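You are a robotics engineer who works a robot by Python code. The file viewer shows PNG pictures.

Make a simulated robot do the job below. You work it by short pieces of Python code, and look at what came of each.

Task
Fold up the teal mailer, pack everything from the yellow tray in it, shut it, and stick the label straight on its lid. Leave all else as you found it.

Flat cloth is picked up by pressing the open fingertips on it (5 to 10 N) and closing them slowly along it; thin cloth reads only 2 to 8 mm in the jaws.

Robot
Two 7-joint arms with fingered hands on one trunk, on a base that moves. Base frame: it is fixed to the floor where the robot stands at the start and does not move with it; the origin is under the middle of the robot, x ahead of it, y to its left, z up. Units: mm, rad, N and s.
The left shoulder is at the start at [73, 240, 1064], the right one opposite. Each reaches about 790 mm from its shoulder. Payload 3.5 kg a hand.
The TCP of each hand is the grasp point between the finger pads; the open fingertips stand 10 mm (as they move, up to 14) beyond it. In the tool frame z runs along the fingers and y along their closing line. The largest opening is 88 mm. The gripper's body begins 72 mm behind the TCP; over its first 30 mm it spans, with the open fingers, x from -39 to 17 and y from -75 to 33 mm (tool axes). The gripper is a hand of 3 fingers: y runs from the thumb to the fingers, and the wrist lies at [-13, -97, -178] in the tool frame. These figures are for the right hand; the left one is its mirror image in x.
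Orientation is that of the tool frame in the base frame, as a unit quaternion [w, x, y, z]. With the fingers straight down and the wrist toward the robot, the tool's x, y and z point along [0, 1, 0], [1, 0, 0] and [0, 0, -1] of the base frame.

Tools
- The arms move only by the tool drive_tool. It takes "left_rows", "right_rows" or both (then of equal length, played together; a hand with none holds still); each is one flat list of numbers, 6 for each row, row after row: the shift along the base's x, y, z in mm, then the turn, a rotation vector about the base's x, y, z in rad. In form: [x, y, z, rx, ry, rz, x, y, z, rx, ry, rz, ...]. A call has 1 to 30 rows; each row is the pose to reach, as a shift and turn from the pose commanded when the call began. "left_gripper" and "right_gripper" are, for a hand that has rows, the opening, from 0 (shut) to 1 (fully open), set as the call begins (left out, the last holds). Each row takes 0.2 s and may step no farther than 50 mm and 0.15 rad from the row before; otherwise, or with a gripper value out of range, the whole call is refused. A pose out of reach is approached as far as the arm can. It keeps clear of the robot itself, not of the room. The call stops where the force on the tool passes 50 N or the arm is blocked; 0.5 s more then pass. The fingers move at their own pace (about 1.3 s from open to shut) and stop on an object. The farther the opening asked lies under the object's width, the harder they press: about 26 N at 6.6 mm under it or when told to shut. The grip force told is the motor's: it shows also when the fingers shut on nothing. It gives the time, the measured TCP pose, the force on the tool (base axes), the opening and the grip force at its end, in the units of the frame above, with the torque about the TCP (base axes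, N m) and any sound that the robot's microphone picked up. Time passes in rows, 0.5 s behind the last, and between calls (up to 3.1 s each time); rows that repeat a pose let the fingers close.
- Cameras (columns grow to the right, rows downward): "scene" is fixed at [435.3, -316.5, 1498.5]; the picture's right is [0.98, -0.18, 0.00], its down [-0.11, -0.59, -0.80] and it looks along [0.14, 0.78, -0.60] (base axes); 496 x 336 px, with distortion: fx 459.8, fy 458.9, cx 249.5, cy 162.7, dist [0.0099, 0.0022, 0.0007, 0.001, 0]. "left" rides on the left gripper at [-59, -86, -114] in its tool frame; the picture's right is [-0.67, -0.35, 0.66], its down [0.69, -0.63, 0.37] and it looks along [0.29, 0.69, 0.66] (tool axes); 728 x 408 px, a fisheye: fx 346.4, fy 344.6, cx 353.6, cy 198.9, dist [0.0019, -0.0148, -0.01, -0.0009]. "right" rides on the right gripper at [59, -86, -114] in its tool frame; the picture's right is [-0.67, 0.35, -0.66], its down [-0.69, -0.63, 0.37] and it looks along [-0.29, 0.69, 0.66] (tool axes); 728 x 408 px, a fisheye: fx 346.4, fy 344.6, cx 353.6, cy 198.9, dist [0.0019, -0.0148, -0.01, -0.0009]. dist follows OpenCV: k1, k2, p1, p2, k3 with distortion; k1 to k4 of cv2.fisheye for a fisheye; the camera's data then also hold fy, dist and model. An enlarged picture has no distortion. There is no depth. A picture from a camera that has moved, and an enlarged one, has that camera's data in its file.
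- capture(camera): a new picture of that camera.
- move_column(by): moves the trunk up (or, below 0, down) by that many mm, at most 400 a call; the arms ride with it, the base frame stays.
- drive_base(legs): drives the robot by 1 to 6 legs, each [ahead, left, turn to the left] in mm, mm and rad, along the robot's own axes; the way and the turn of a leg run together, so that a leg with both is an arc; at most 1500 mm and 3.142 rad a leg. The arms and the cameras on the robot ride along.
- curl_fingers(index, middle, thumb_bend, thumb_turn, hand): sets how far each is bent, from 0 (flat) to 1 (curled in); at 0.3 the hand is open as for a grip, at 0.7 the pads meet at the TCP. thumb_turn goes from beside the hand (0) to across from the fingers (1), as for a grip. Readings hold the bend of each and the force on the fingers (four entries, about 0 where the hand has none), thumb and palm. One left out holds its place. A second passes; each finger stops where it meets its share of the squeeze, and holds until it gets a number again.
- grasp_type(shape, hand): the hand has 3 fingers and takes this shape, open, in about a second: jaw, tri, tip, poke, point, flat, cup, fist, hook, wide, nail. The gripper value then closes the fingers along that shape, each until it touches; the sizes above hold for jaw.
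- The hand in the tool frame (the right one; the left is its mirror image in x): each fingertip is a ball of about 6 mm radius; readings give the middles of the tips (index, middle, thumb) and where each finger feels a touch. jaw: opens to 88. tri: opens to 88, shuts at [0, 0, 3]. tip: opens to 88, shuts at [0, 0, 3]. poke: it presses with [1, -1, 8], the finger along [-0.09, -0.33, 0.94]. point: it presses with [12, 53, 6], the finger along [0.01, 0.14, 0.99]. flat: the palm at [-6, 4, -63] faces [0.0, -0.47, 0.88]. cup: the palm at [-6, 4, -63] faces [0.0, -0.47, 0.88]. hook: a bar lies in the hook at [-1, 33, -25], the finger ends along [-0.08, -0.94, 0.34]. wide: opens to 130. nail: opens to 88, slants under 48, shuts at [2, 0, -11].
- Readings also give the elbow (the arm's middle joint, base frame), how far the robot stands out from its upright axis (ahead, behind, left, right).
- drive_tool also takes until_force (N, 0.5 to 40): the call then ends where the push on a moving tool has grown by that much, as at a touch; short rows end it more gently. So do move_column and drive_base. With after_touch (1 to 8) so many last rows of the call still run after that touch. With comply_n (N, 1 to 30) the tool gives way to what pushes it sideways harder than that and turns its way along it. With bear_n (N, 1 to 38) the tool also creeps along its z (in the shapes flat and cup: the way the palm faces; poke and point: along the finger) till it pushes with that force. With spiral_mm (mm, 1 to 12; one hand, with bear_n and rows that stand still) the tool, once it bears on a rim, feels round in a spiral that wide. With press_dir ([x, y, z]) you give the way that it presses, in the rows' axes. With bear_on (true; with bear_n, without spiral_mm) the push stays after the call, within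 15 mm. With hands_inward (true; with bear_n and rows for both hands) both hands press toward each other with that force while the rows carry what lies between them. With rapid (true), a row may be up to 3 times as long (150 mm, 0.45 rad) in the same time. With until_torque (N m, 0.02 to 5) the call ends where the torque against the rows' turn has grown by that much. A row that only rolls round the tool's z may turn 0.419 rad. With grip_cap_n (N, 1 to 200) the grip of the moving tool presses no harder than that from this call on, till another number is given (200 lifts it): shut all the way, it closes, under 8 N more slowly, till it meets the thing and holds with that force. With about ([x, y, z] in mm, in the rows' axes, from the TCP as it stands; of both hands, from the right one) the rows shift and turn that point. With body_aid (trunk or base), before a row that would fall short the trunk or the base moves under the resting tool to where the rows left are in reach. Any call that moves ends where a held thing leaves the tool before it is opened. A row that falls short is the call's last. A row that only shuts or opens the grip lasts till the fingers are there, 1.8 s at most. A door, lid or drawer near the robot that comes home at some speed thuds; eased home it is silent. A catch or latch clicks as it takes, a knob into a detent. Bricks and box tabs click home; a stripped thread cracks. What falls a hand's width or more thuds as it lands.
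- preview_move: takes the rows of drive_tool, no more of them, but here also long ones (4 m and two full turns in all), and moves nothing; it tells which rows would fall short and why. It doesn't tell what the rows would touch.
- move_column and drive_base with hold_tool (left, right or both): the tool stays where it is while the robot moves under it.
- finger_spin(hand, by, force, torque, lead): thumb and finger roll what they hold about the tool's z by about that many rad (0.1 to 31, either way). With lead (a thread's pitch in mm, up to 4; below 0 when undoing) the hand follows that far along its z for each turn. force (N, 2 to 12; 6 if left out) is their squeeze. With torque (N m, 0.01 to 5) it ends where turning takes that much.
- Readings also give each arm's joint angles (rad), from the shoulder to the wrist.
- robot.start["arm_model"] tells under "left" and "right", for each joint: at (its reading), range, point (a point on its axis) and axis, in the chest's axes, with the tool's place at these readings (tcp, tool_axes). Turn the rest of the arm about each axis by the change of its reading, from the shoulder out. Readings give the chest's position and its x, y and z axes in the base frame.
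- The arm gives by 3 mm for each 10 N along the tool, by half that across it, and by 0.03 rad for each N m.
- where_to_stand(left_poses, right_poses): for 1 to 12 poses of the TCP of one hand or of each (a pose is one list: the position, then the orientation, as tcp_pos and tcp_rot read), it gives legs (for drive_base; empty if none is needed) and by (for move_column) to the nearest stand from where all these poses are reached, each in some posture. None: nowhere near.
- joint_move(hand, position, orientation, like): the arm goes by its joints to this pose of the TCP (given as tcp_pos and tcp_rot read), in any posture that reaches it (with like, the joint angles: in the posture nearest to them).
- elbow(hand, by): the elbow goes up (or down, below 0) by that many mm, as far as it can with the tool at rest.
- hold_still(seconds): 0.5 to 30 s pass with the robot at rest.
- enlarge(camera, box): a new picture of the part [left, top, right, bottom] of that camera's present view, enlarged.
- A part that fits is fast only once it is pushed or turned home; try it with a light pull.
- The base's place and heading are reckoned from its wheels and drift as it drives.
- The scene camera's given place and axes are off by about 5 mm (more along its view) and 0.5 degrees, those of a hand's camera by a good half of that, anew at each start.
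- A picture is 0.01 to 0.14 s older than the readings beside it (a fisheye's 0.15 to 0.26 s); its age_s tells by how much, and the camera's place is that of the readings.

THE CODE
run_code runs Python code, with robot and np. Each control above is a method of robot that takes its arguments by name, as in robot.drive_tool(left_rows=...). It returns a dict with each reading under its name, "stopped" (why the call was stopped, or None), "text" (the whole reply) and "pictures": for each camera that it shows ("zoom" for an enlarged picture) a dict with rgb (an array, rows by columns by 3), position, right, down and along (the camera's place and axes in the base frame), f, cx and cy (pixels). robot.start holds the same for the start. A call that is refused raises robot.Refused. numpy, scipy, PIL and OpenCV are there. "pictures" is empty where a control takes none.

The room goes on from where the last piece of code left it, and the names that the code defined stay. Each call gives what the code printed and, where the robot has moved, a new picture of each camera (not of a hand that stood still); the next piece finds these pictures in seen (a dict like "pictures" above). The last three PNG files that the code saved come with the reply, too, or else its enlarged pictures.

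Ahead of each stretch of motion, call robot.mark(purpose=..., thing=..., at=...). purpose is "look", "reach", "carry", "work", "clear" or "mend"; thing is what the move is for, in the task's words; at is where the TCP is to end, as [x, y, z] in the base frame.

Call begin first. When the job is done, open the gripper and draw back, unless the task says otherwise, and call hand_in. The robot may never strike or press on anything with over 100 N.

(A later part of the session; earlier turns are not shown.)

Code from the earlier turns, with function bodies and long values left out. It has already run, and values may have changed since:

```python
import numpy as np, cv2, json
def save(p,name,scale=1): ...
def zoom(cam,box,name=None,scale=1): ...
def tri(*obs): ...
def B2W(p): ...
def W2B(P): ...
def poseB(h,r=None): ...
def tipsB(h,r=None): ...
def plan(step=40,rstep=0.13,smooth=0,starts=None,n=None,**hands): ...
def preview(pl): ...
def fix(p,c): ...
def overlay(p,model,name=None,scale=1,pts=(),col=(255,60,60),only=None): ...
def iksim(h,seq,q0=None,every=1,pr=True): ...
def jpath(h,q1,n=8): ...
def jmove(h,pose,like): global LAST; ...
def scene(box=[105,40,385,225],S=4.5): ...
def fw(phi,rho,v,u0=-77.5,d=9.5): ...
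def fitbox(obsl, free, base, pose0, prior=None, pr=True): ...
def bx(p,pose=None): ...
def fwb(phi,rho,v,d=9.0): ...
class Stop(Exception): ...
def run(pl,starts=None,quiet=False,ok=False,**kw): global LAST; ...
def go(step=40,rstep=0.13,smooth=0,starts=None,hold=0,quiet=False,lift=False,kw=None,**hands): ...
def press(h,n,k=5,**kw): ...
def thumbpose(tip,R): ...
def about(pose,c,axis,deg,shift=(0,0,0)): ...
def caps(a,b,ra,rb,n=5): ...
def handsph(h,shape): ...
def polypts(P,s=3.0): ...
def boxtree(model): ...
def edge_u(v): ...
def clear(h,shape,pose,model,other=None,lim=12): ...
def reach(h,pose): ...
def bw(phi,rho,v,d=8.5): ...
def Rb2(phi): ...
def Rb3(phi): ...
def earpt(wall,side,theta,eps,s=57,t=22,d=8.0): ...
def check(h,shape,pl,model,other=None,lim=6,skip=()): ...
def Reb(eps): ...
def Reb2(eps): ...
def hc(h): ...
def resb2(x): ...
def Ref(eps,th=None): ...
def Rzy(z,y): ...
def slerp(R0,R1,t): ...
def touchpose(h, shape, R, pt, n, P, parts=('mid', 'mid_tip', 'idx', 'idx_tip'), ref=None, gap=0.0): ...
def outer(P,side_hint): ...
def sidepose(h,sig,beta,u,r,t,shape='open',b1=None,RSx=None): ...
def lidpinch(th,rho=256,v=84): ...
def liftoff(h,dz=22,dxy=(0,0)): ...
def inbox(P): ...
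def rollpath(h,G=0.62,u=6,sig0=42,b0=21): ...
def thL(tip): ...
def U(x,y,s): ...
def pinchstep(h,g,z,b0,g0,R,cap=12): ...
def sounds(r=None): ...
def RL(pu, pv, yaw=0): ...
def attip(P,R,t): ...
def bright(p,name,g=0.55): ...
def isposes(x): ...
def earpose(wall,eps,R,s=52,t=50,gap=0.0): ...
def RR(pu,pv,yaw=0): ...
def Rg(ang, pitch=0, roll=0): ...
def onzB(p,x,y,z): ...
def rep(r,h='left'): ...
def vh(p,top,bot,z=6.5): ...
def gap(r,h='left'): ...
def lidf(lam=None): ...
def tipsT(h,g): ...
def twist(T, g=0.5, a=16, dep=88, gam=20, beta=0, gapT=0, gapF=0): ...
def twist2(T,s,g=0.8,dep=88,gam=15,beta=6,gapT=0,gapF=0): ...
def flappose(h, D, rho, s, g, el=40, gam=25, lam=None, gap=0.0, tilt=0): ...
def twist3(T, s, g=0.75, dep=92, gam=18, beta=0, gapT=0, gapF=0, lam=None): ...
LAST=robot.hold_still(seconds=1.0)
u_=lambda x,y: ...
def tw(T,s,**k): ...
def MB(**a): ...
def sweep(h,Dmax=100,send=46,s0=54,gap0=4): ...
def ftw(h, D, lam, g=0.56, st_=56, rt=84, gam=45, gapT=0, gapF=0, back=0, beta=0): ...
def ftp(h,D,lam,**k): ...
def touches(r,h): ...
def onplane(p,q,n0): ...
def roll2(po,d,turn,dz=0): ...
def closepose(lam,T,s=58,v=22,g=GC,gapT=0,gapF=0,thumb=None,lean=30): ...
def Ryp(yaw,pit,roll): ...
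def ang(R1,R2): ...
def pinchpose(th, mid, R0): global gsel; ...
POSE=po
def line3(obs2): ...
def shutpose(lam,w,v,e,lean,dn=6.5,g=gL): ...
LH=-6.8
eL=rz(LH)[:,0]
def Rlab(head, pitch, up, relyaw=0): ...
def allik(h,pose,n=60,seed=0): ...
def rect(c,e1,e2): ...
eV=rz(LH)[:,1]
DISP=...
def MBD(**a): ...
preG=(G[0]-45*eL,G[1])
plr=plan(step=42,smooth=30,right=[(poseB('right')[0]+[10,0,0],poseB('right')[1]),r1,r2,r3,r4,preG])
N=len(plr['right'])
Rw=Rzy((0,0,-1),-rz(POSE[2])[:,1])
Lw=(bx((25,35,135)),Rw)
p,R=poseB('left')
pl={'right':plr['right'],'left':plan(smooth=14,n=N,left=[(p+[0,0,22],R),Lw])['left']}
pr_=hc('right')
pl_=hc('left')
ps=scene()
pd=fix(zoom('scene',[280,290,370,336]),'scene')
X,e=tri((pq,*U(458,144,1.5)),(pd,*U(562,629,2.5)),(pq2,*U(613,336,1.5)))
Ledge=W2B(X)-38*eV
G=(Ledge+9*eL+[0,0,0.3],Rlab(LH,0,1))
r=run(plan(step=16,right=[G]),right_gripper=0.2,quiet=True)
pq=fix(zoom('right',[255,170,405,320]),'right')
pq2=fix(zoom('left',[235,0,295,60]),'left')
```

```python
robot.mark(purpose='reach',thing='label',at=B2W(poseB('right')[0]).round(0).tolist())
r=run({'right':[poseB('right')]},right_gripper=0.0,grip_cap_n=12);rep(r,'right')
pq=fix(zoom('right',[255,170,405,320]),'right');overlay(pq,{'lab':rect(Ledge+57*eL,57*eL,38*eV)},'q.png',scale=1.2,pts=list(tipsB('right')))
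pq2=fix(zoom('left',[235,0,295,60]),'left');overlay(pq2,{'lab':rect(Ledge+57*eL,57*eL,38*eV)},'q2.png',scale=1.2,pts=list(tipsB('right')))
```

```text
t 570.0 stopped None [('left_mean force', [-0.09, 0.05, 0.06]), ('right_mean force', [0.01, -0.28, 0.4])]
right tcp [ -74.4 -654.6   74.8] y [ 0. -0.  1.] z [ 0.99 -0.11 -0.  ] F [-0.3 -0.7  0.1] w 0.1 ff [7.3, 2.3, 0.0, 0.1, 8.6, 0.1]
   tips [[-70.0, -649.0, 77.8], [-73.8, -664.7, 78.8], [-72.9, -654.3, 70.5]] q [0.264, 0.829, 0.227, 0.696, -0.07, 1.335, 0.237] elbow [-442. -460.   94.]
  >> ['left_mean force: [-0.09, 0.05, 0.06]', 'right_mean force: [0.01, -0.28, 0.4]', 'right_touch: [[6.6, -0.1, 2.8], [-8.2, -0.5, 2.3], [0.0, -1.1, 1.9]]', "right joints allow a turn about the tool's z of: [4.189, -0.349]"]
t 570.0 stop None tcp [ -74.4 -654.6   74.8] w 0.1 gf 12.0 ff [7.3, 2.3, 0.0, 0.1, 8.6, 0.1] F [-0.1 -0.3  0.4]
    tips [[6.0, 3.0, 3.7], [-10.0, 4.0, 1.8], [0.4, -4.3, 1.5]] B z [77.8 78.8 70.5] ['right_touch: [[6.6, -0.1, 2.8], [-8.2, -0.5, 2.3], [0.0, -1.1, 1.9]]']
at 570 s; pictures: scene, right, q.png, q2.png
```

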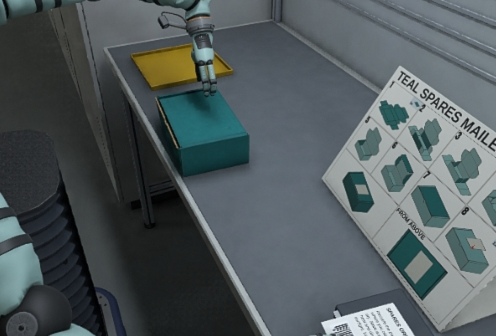

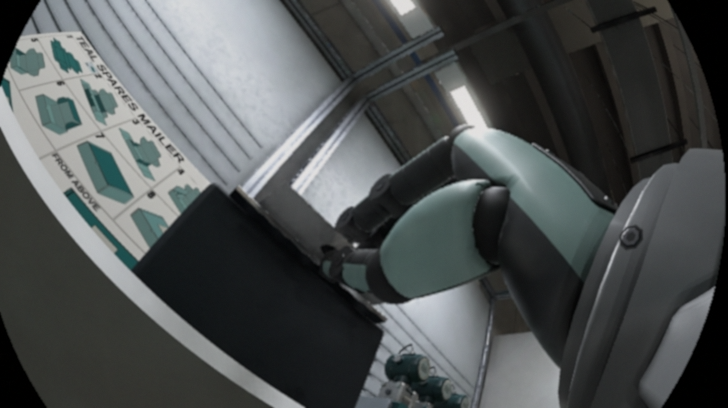

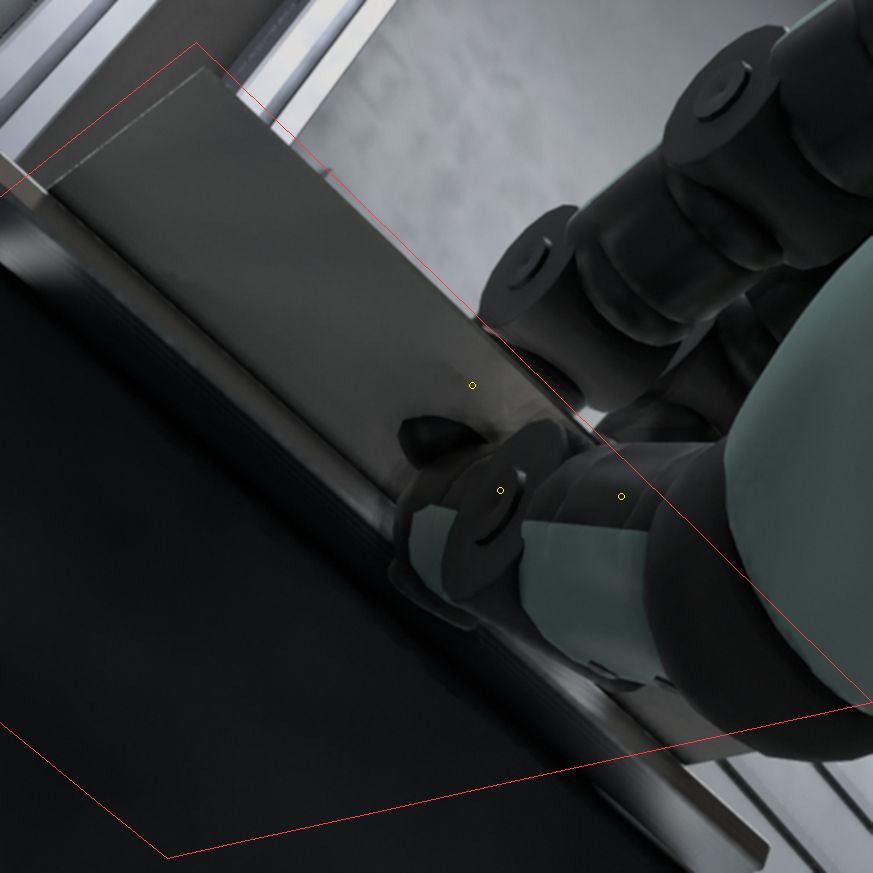

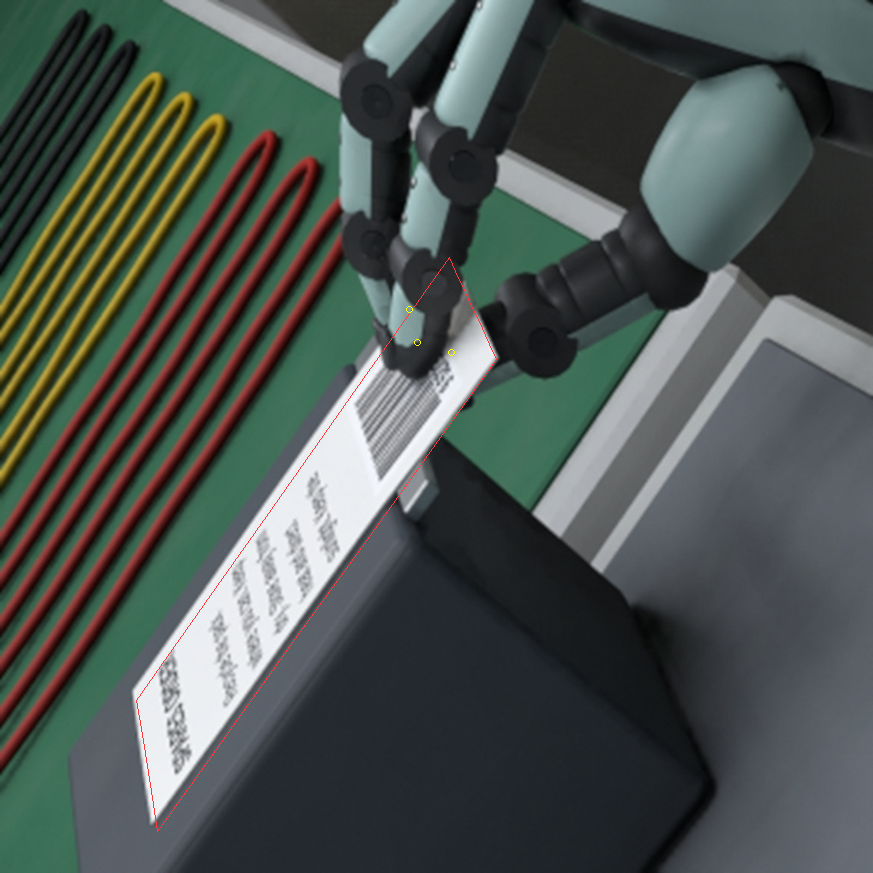

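```python
p,R=poseB('right');gp=(p.copy(),R.copy())
tgt=(p-14*eL+[0,0,24],R)
robot.mark(purpose='carry',thing='label',at=B2W(tgt[0]).round(0).tolist())
r=run(plan(step=7,right=[tgt]),ok=True);rep(r,'right')
LABT=(rect(Ledge+57*eL,57*eL,38*eV)-gp[0])@gp[1]
def labm(pose=None):
    po=pose or poseB('right');return {'lab':po[0]+LABT@po[1].T}
pr_=hc('right');overlay(pr_,labm(),'r.png',scale=2)
pq2=fix(zoom('left',[225,0,295,70]),'left');overlay(pq2,labm(),'q2.png',scale=1.2,pts=list(tipsB('right')))
```

```text
t 571.4 stopped None []
right tcp [ -87.6 -650.7   97. ] y [0. 0. 1.] z [ 0.99 -0.11 -0.  ] F [-0.4 -0.3  0.2] w 0.1 ff [6.6, 2.9, 0.0, 0.1, 9.5, 0.0]
   tips [[-83.2, -645.1, 100.0], [-86.9, -660.8, 101.0], [-86.1, -650.4, 92.7]] q [0.134, 0.834, 0.293, 0.923, 0.01, 1.187, 0.271] elbow [-481. -464.   90.]
  >> ['right_touch: [[6.6, -0.9, 3.5], [-9.3, -0.3, 1.8], [1.1, -0.7, 2.4]]', "right joints allow a turn about the tool's z of: [4.189, -3.142]"]
t 571.4 stop None tcp [ -87.6 -650.7   97. ] w 0.1 gf 11.9 ff [6.6, 2.9, 0.0, 0.1, 9.5, 0.0] F [-0.4 -0.3  0.2]
    tips [[6.0, 3.0, 3.7], [-10.0, 4.0, 1.8], [0.4, -4.3, 1.5]] B z [100.  101.   92.7] ['right_touch: [[6.6, -0.9, 3.5], [-9.3, -0.3, 1.8], [1.1, -0.7, 2.4]]']
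at 571 s; pictures: scene, right, r.png, q2.png
```

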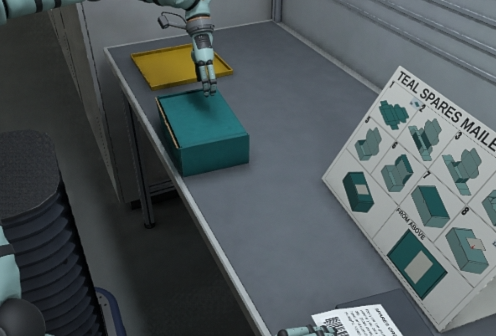

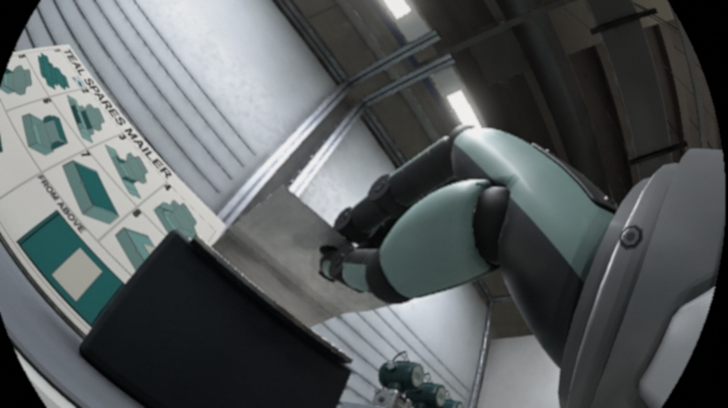

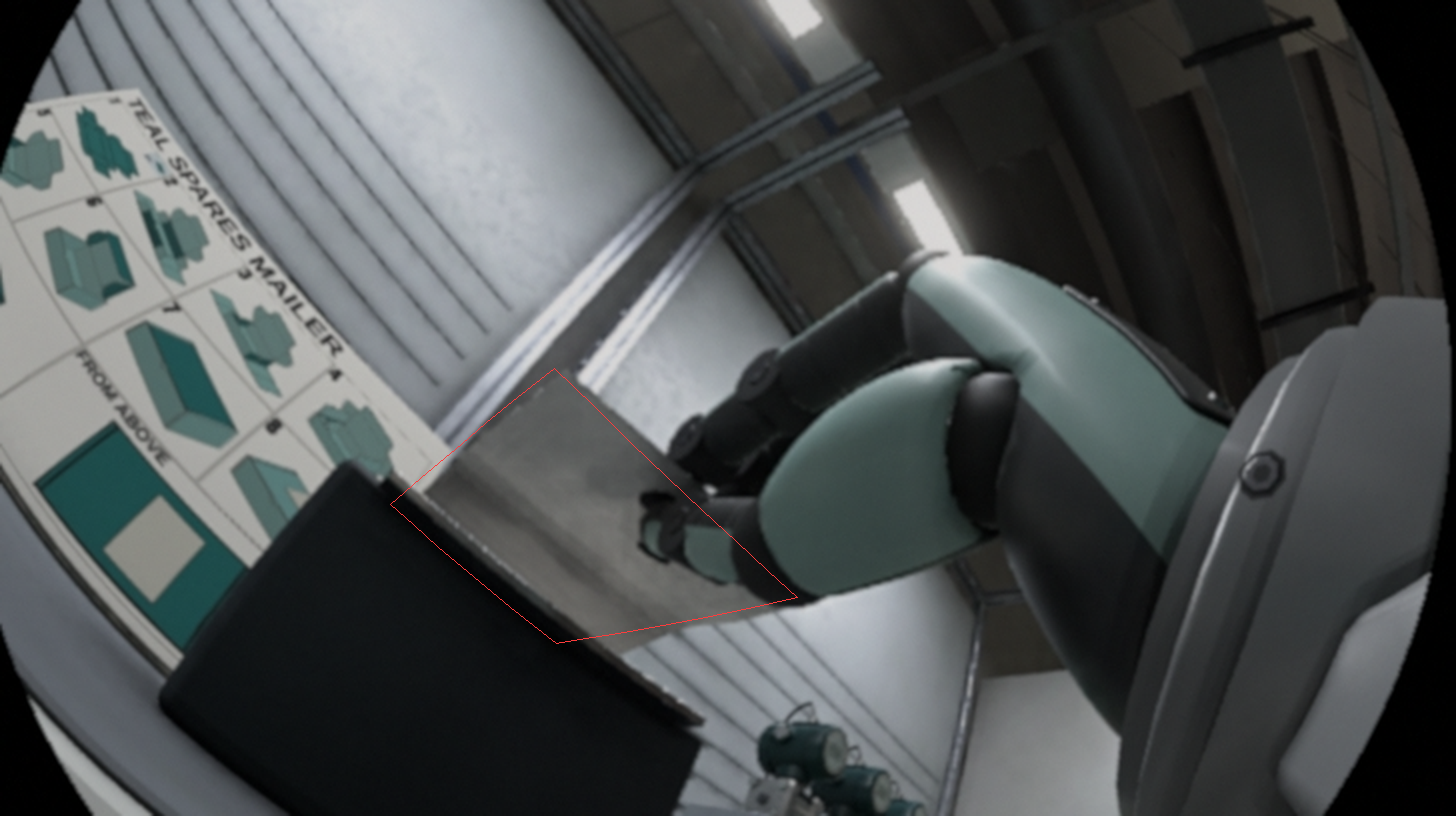

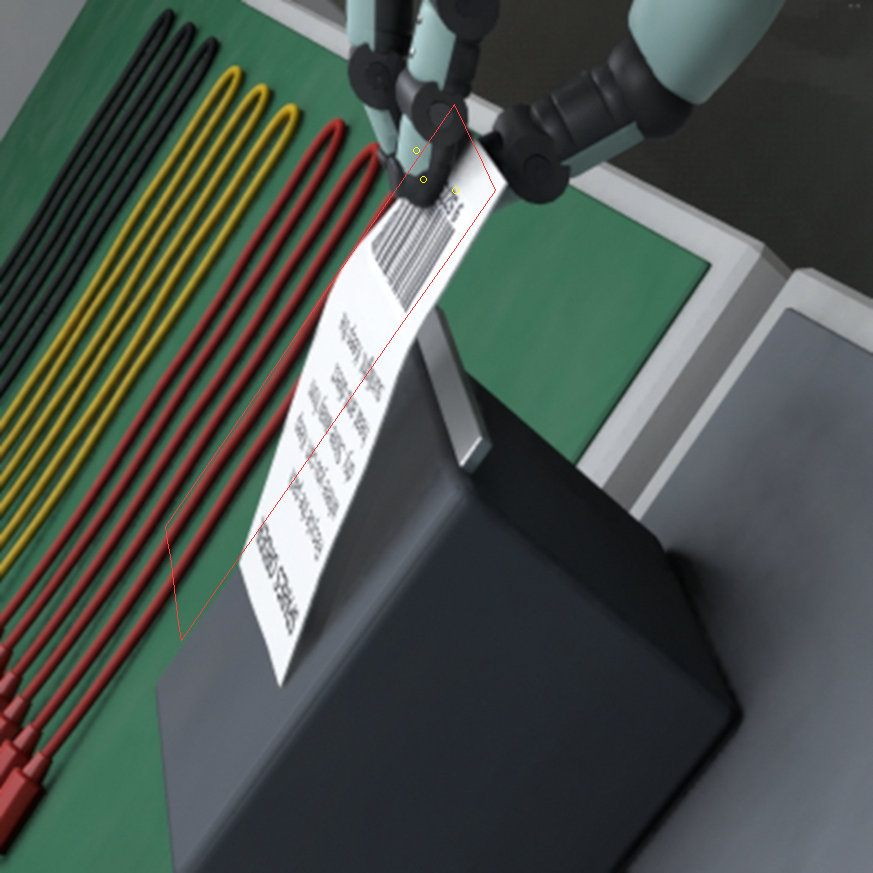

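```python
p,R=poseB('right')
c1=(p+[-15,10,55],R);c2=(np.array([-100,-420,178.]),Rlab(-2,6,1));c3=(np.array([-98,-215,180.]),Rlab(POSE[2],12,1))
plr=plan(step=30,smooth=40,right=[c1,c2,c3]);preview(plr);iksim('right',plr['right'],every=4)
check('right',0.02,plr['right'],MBD(),(0.72,poseB('left')),15)
```

```text
16 rows: every row is in reach
right fingertips at the last pose, as now bent (base frame): [[488.0, 414.0, 1044.0], [490.0, 398.0, 1046.0], [487.0, 408.0, 1037.0]]
0 q [0.06 0.84 0.35 1.09 0.08 1.05 0.3 ] err 0.0 0.0 elbow [-499. -470.   92.] wrist [-274. -638.   29.]
4 q [-0.12  0.69  0.42  1.68  0.23  0.6   0.27] err 0.0 0.0 elbow [-554. -441.   64.] wrist [-284. -539.   76.]
8 q [-0.12  0.47  0.35  2.06  0.27  0.24  0.2 ] err 0.0 0.0 elbow [-562. -386.   27.] wrist [-287. -428.   99.]
12 q [-0.07  0.15  0.16  2.29  0.17 -0.06  0.06] err 0.0 0.0 elbow [-550. -289.   -9.] wrist [-291. -307.  113.]
15 q [-0.07 -0.13 -0.05  2.35 -0.   -0.16 -0.07] err 0.0 0.0 elbow [-547. -199.  -10.] wrist [-293. -215.  122.]
at 571 s; pictures: scene
```

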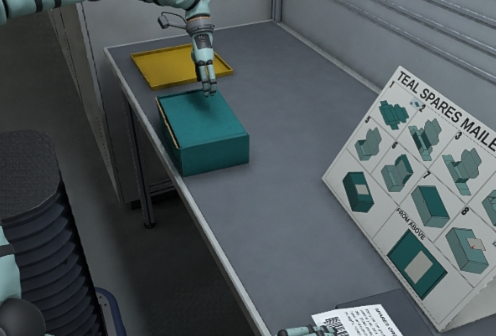

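```python
c4=(bx((-30,-26,165)),Rlab(POSE[2],14,1));c5=(bx((-43,-26,108)),Rlab(POSE[2],18,1));c6=(bx((-75,-26,118)),Rlab(POSE[2],18,1))
plr=plan(step=30,smooth=30,right=[c1,c2,c3,c4,c5,c6]);preview(plr);iksim('right',plr['right'],every=2)
print([reach('right',x) for x in plr['right']])
```

```text
25 rows: every row is in reach
right fingertips at the last pose, as now bent (base frame): [[419.0, 581.0, 982.0], [421.0, 565.0, 983.0], [417.0, 574.0, 975.0]]
0 q [0.06 0.84 0.34 1.09 0.07 1.05 0.3 ] err 0.0 0.0 elbow [-498. -470.   92.] wrist [-274. -638.   28.]
2 q [-0.06  0.79  0.42  1.42  0.18  0.81  0.3 ] err 0.0 0.0 elbow [-535. -463.   84.] wrist [-282. -598.   63.]
4 q [-0.11  0.7   0.42  1.66  0.22  0.62  0.27] err 0.0 0.0 elbow [-553. -443.   66.] wrist [-284. -544.   75.]
6 q [-0.13  0.6   0.4   1.86  0.26  0.44  0.24] err 0.0 0.0 elbow [-562. -419.   48.] wrist [-286. -491.   86.]
8 q [-0.12  0.49  0.36  2.03  0.27  0.27  0.2 ] err 0.0 0.0 elbow [-563. -391.   30.] wrist [-287. -436.   98.]
10 q [-0.1   0.35  0.29  2.17  0.25  0.1   0.15] err 0.0 0.0 elbow [-558. -350.    9.] wrist [-289. -378.  105.]
12 q [-0.08  0.18  0.19  2.28  0.19 -0.04  0.08] err 0.0 0.0 elbow [-552. -300.   -7.] wrist [-290. -319.  111.]
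14 q [-0.06  0.    0.06  2.34  0.09 -0.13 -0.  ] err 0.0 0.0 elbow [-547. -243.  -13.] wrist [-292. -259.  118.]
16 q [-0.07 -0.17 -0.09  2.33 -0.04 -0.15 -0.1 ] err 0.0 0.0 elbow [-548. -185.   -8.] wrist [-291. -200.  121.]
18 q [-0.1  -0.34 -0.23  2.26 -0.18 -0.08 -0.2 ] err 0.0 0.0 elbow [-552. -134.    7.] wrist [-287. -143.  119.]
20 q [-0.15 -0.4  -0.34  2.15 -0.28  0.03 -0.33] err 17.2 0.1 elbow [-562. -114.   17.] wrist [-287.  -97.  101.]
22 q [-0.2  -0.4  -0.43  2.02  0.12  0.16 -0.88] err 33.2 0.15 elbow [-575. -111.   21.] wrist [-296.  -61.   69.]
24 q [-0.33 -0.4  -0.58  2.06  0.49  0.27 -1.27] err 7.5 0.03 elbow [-607. -106.   32.] wrist [-330.  -40.   75.]
[538, 513, 488, 465, 442, 421, 400, 380, 361, 343, 326, 312, 300, 291, 285, 282, 284, 291, 301, 314, 328, 345, 359, 361, 346]
at 571 s; pictures: scene
```

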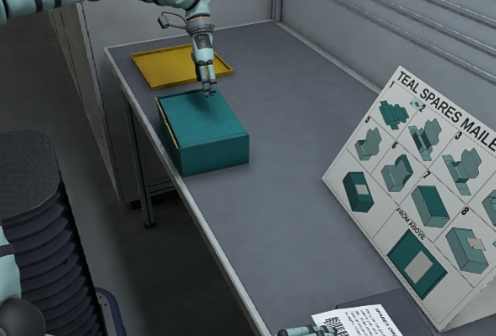

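```python
c2=(np.array([-90,-420,180.]),Rlab(-2,6,1));c3=(np.array([-72,-215,190.]),Rlab(POSE[2],11,1));c4=(bx((-30,-26,183)),Rlab(POSE[2],14,1))
plr=plan(step=32,smooth=40,right=[c1,c2,c3,c4]);N=len(plr['right'])
Lw2=(bx((35,76,128)),Rw);pll=plan(n=8,left=[Lw2])['left'];pll=[poseB('left')]*6+pll+[pll[-1]]*(N-14)
pl={'right':plr['right'],'left':pll};preview(pl);check('right',0.02,plr['right'],MBD(),(0.55,Lw2),15)
robot.mark(purpose='carry',thing='label',at=B2W(c4[0]).round(0).tolist())
r=run(pl,left_gripper=0.55);rep(r,'right')
pl_=hc('left');overlay(pl_,{**labm(),'L':MB()['L']},'l.png',scale=2)
pr_=hc('right');overlay(pr_,labm(),'r.png',scale=2)
ps=scene();save(ps,'s.png')
```

```text
21 rows: every row is in reach
left fingertips at the last pose, as now bent (base frame): [[509.0, 657.0, 988.0], [523.0, 658.0, 989.0], [501.0, 731.0, 989.0]]
right fingertips at the last pose, as now bent (base frame): [[463.0, 588.0, 1047.0], [465.0, 572.0, 1049.0], [462.0, 582.0, 1040.0]]
t 577.5 stopped None []
right tcp [-82.5 -41.6 184.2] y [ 0.24 -0.02  0.97] z [ 0.97 -0.06 -0.24] F [-0.2 -0.1  0.4] w 0.1 ff [16.5, 9.0, 0.0, 0.0, 21.6, 0.0]
   tips [[-78.9, -38.4, 185.4], [-81.8, -50.9, 186.0], [-81.7, -42.2, 182.4]] q [0.393, 0.176, -0.789, 2.122, -1.044, -1.18, 1.463] elbow [-413. -260.    4.]
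left tcp [-14.1  58.1 129.6] y [-0.06 -1.    0.  ] z [ 0. -0. -1.] F [-0.4 -0.   0.4] w 49.3 ff [0.1, 0.1, 0.0, 0.0, 0.0, 0.0]
   tips [[-21.2, 29.0, 125.4], [-6.9, 27.8, 126.9], [-12.1, 89.6, 125.6]] q [1.559, 0.78, -1.23, 1.295, 2.449, -1.349, -0.527] elbow [-213.  346.  306.]
  >> ['right_touch: [[2.1, 0.8, 1.5], [-6.1, 0.9, 3.1], [0.0, -0.9, 1.6]]', "left joints allow a turn about the tool's z of: [1.047, -3.142]", "right joints allow a turn about the tool's z of: [0.524, -4.712]"]
t 577.5 stop None tcp [-82.5 -41.6 184.2] w 0.1 gf 12.1 ff [16.5, 9.0, 0.0, 0.0, 21.6, 0.0] F [-0.2 -0.1  0.4]
    tips [[3.4, 2.0, 3.0], [-9.3, 2.1, 0.8], [-0.6, -1.6, 1.2]] B z [185.4 186.  182.4] ['right_touch: [[2.1, 0.8, 1.5], [-6.1, 0.9, 3.1], [0.0, -0.9, 1.6]]']
at 578 s; pictures: scene, right, left, l.png, r.png, s.png
```

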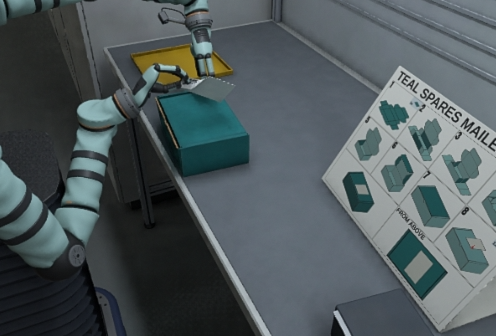

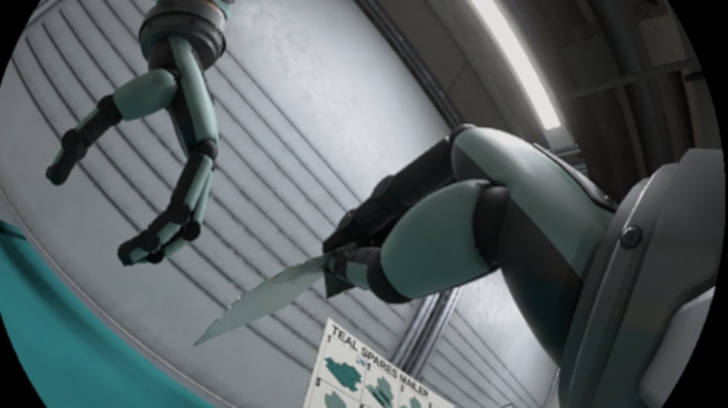

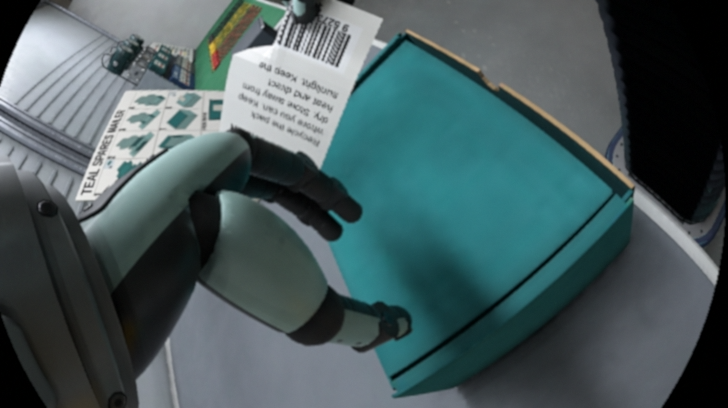

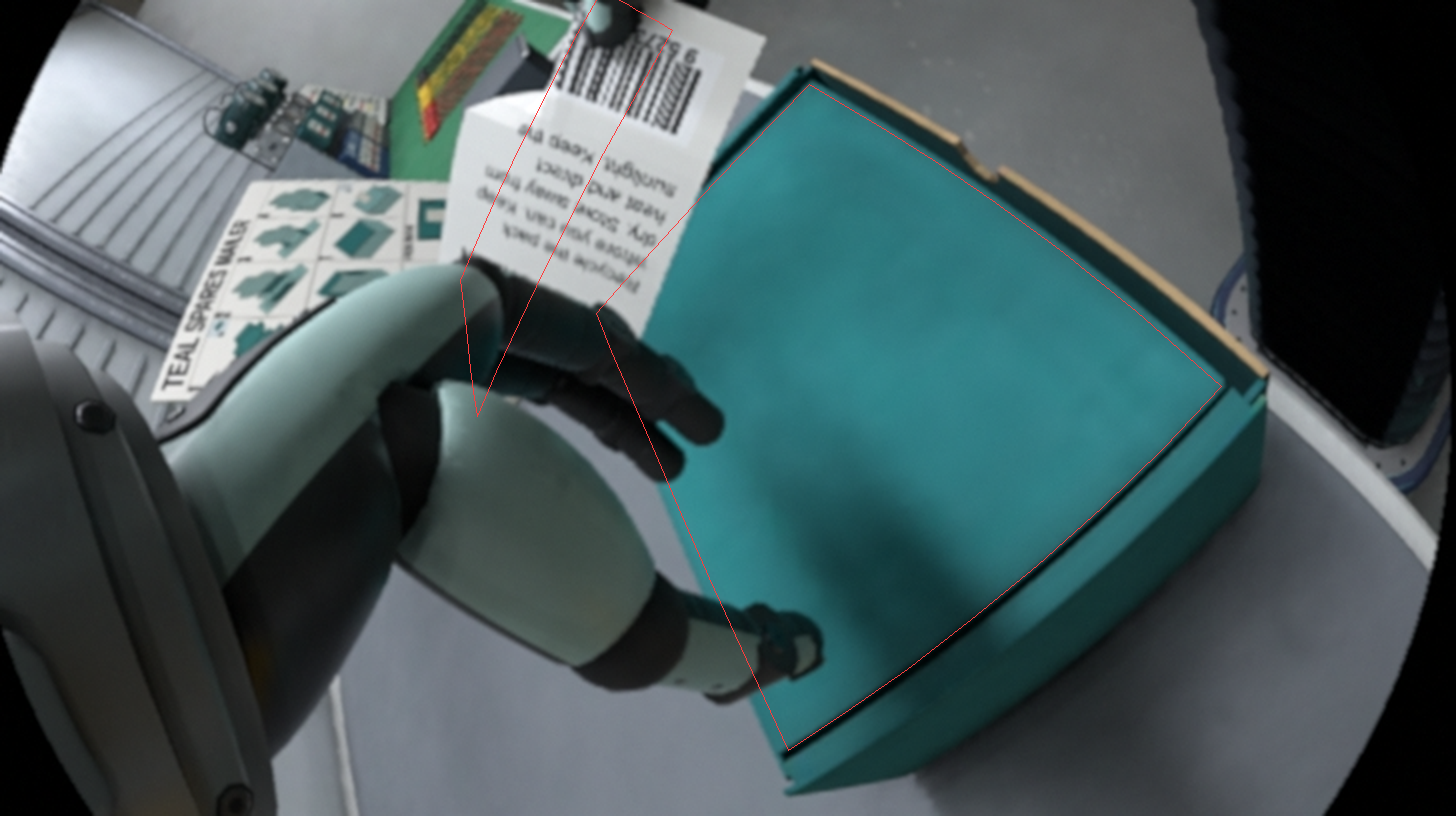

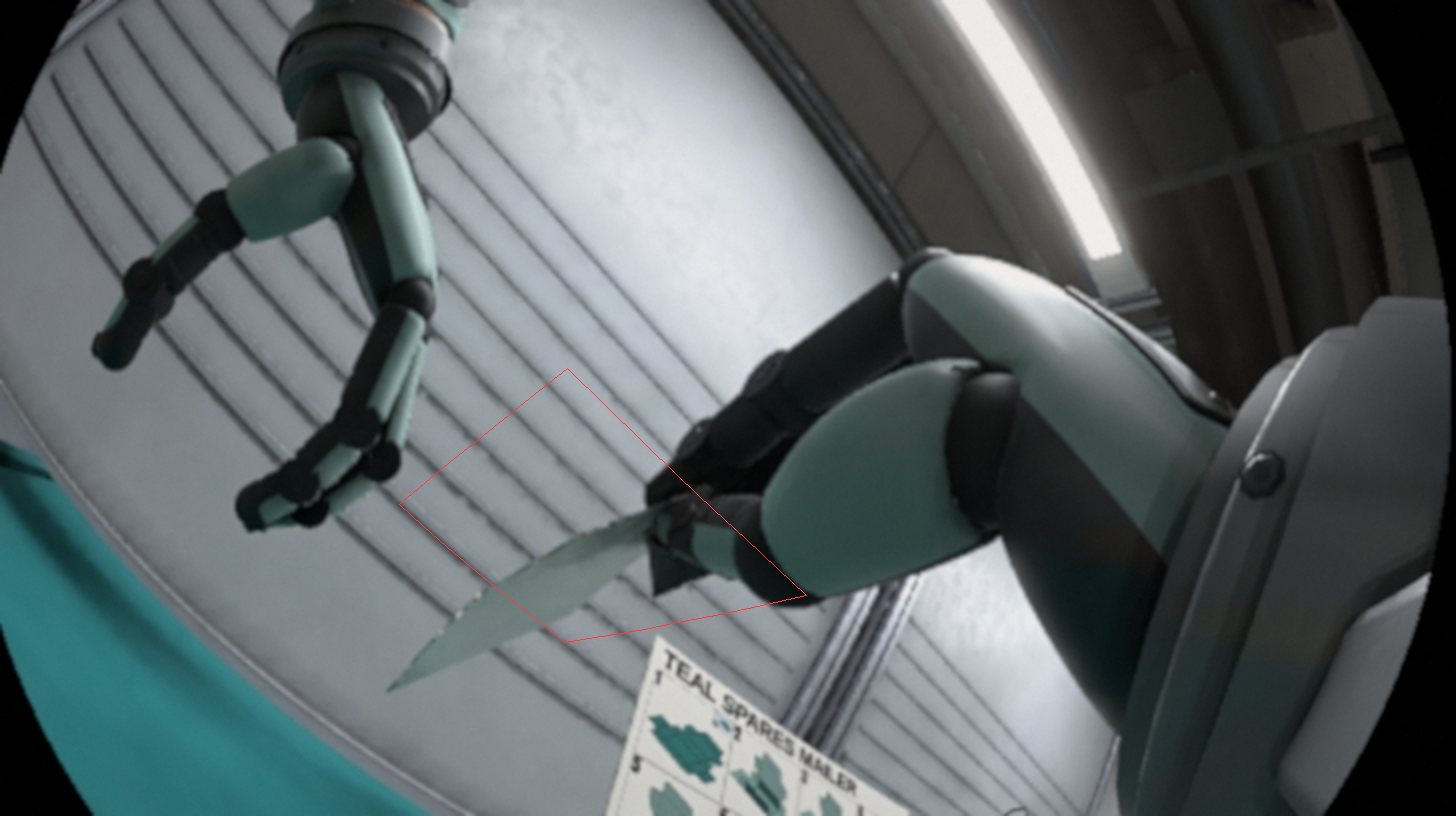

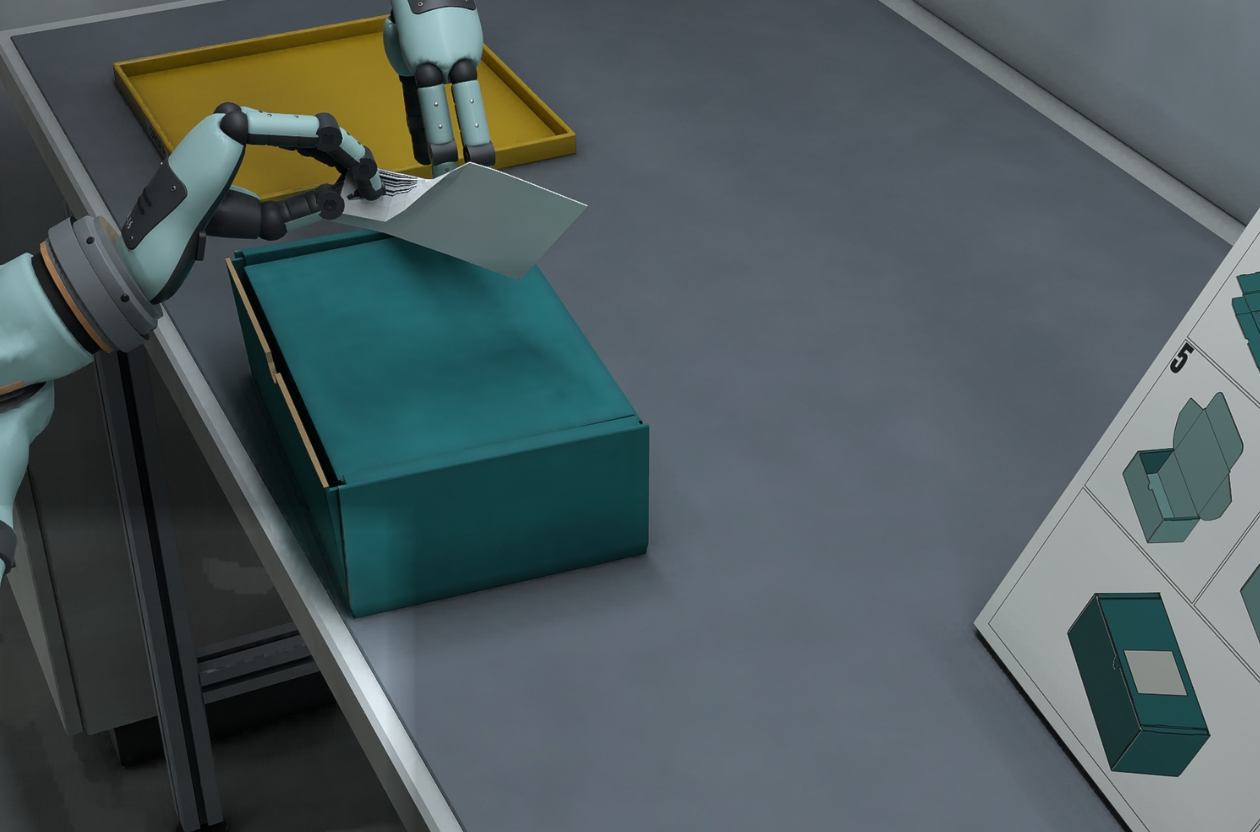

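```python
pz=fix(zoom('scene',[165,62,245,116]),'scene');save(pz,'z.png',2.5)
pq=fix(zoom('right',[180,200,380,370]),'right');save(pq,'q.png',1.6)
pq2=fix(zoom('left',[205,0,395,180]),'left');save(pq2,'q2.png',1.5)
```

```text
at 578 s; pictures: z.png, q.png, q2.png
```

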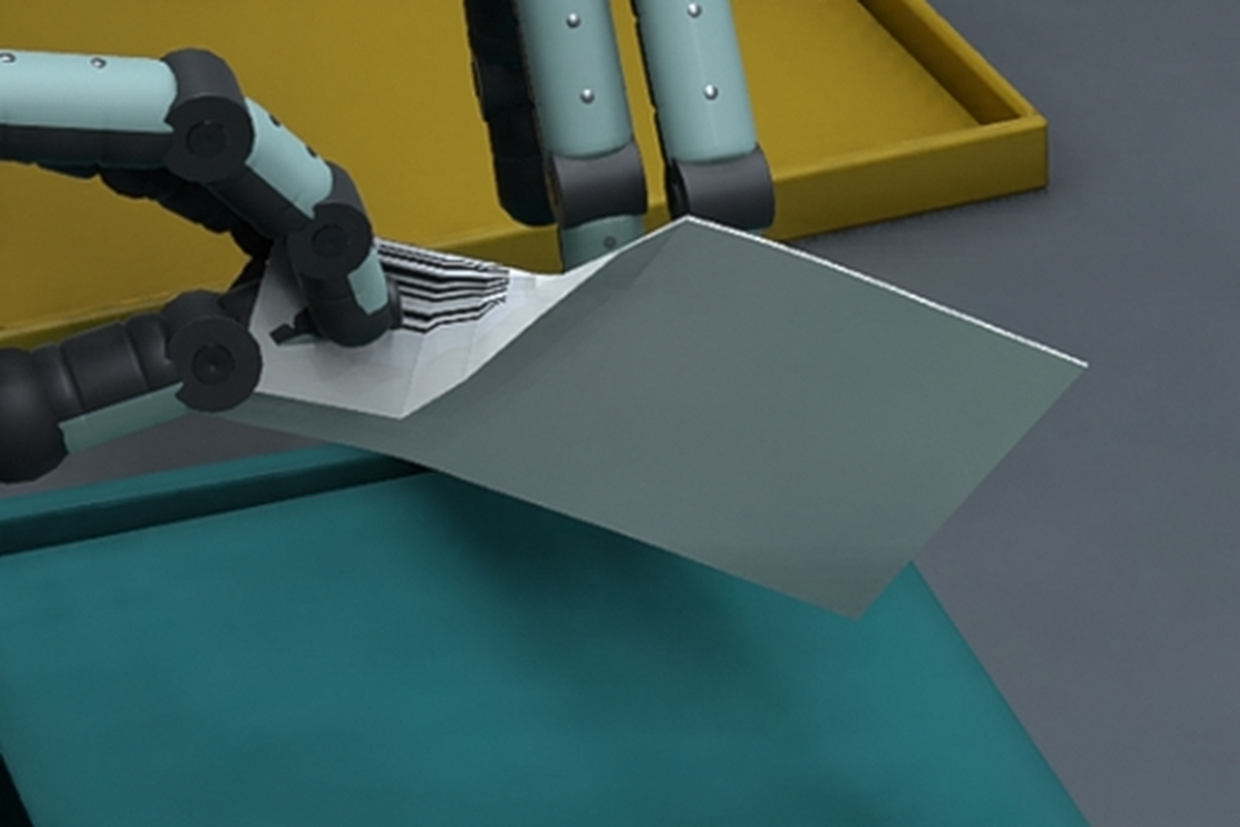

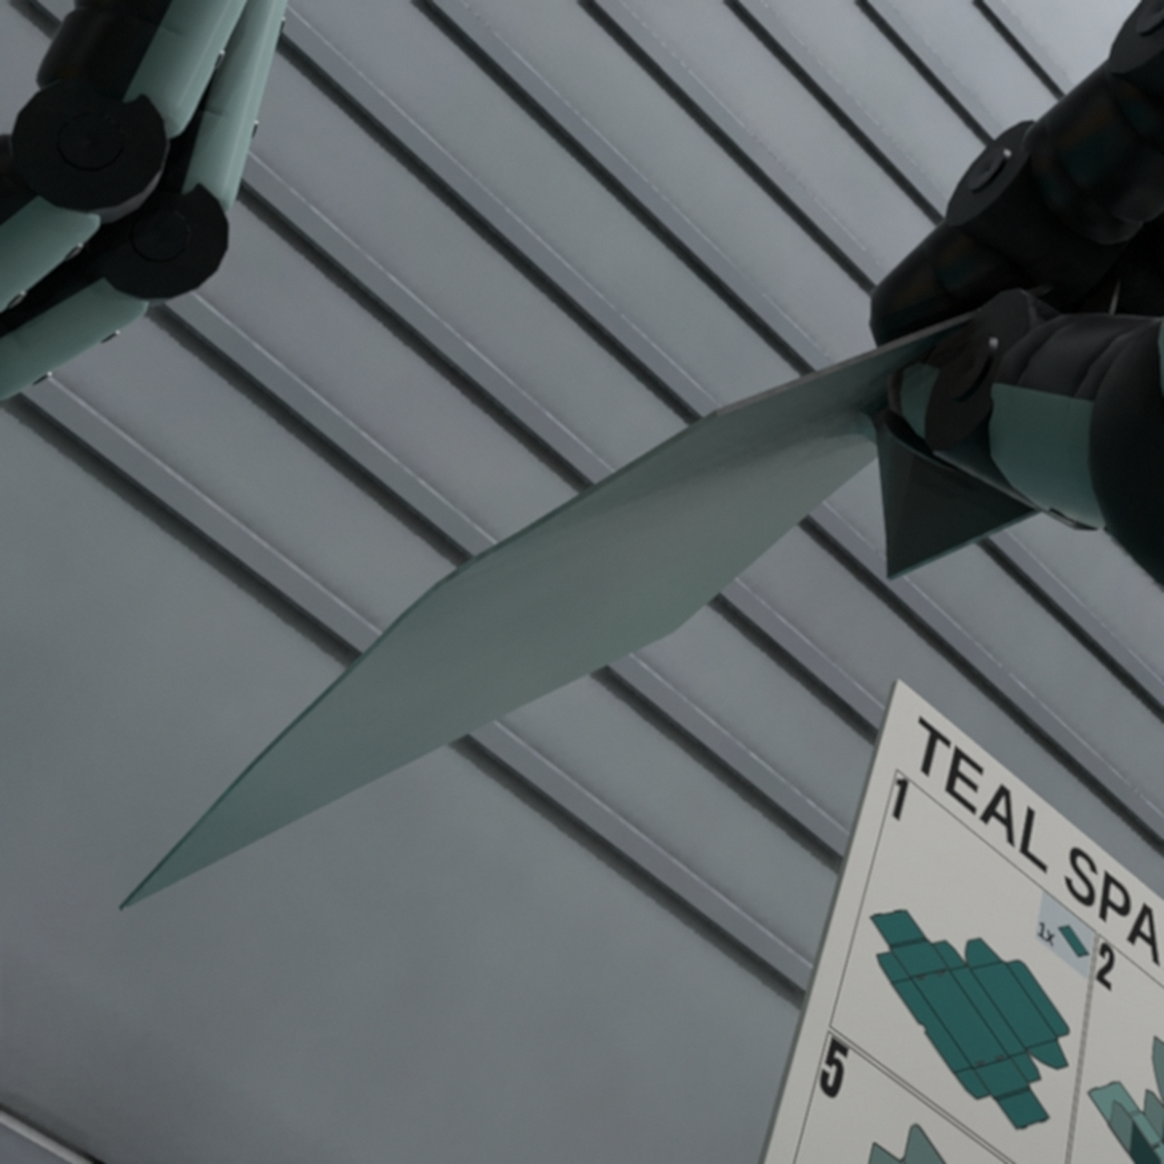

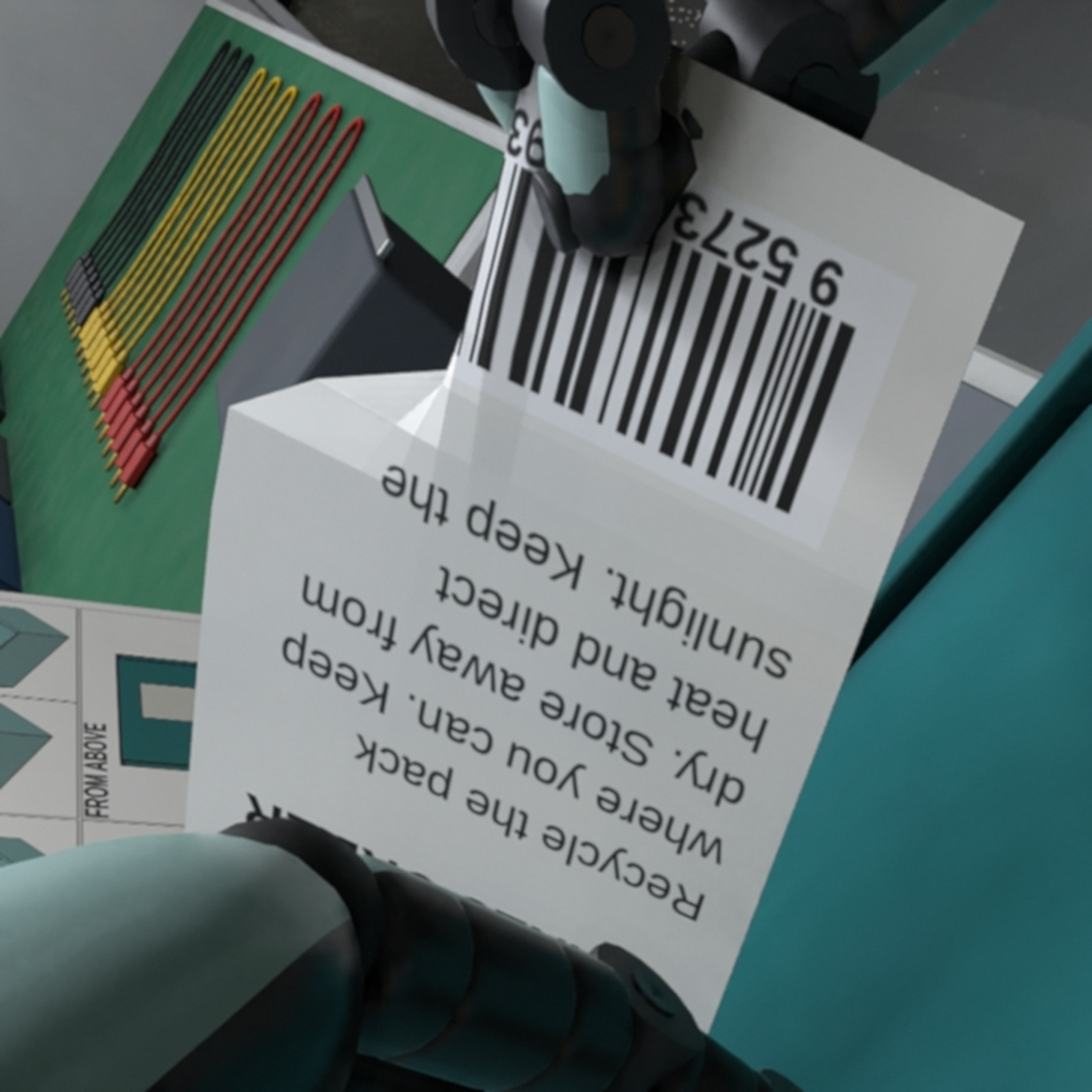

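```python
def T3(*o):
    X,e=tri(*o);return W2B(X),e
pts={'FL':T3((pz,*U(856,619,2.5)),(pq,*U(120,909,1.6))),'FR':T3((pz,*U(1088,365,2.5)),(pq,*U(672,632,1.6))),
     'NL':T3((pq2,*U(1024,221,1.5)),(pq,*U(715,414,1.6))),'K':T3((pz,*U(688,217,2.5)),(pq2,*U(229,406,1.5))),
     'K2':T3((pz,*U(402,417,2.5)),(pq,*U(890,578,1.6)))}
p,R=poseB('right')
for k,(X,e) in pts.items(): print(k,inbox(X).round(1),e,'tool',((X-p)@R).round(1))
d=lambda a,b:np.linalg.norm(pts[a][0]-pts[b][0]).round(1)
print(d('FL','FR'),d('FL','NL'),d('FR','K'),d('NL','FR'),d('K','K2'))
print(np.array(LAST['right_fingertips']),[l for l in LAST['text'].split('\n') if 'right' in l and ('bend' in l or 'finger' in l)])
```

```text
FL [ 47.7 -15.8 107.6] [0.6, 0.6] tool [ 12.2 -56.   93.3]
FR [ 71.8 -57.3 166.8] [0.4, 0.4] tool [-29.1   7.3 102.7]
NL [-54.4  -3.6 157.2] [0.4, 0.4] tool [ 24.1 -32.2 -17.7]
K [ 16.1 -49.1 196.2] [0.0, 0.0] tool [-21.   22.6  41.6]
K2 [-23.7 -35.4 165.2] [0.3, 0.3] tool [ -7.6 -17.   10.3]
76.2 114.2 63.5 137.4 52.3
[[ 3.4  2.   3. ]
 [-9.3  2.1  0.8]
 [-0.6 -1.6  1.2]] ['right_bend: [0.71, 0.72, 0.71, 1.0]', 'right_finger forces: [16.5, 9.0, 0.0, 0.0, 21.6, 0.0]', 'right_fingertips: [[3.4, 2.0, 3.0], [-9.3, 2.1, 0.8], [-0.6, -1.6, 1.2]]']
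at 578 s; pictures: none, as the robot has not moved
```

```python
import linecache,re
ks=sorted([k for k in linecache.cache if re.fullmatch(r'code\d+',k)],key=lambda k:int(k[4:]))
print(len(ks))
hit=[k for k in ks if 'curl_fingers' in ''.join(linecache.getlines(k)) and int(k[4:])>150 and int(k[4:])<245]
print(hit)
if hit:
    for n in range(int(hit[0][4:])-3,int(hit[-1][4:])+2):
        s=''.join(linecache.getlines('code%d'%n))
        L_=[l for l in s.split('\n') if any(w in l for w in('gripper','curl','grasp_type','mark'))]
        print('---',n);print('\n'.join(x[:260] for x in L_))
```

```text
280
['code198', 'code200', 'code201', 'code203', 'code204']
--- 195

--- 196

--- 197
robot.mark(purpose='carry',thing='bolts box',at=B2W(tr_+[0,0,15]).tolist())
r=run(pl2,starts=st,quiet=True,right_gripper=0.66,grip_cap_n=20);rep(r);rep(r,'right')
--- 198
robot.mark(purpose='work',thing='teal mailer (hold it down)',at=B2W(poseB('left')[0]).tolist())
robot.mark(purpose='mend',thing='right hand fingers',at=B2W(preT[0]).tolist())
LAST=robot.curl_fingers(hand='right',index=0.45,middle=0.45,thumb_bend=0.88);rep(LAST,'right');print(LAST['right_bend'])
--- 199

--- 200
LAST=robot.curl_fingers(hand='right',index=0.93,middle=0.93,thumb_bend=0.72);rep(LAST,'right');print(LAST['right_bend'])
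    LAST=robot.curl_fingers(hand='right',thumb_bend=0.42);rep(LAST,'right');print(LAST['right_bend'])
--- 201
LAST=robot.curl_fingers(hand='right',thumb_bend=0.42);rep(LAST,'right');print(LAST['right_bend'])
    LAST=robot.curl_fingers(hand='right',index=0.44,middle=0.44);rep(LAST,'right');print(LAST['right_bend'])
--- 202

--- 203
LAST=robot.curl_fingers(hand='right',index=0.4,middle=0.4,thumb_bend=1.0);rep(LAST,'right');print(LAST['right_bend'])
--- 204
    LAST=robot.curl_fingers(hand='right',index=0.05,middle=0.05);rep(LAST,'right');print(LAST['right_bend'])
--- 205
at 578 s; pictures: none, as the robot has not moved
```

```python
robot.mark(purpose='mend',thing='label (ease the pinch that creased it)',at=B2W(poseB('right')[0]).round(0).tolist())
r=run({'right':[poseB('right')]*3},grip_cap_n=4,quiet=True);rep(r,'right');print(r['right_bend'])
pz=fix(zoom('scene',[165,62,245,116]),'scene');save(pz,'z.png',2.5)
pr_=hc('right');save(pr_,'r.png',2)
```

```text
t 578.6 stop None tcp [-82.5 -41.5 184.1] w 0.1 gf 5.0 ff [9.9, 6.1, 0.0, 0.0, 11.9, 0.1] F [ 0.3 -0.1 -0. ]
    tips [[5.9, 2.4, 3.0], [-9.5, 3.1, 2.3], [-1.0, -3.7, 1.4]] B z [185.7 186.5 180.2] ['right_touch: [[1.6, 1.0, 2.4], [-4.6, 2.0, 3.4], [0.0, -0.3, 2.4]]']
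[0.71, 0.71, 0.71, 1.0]
at 579 s; pictures: scene, z.png, r.png
```

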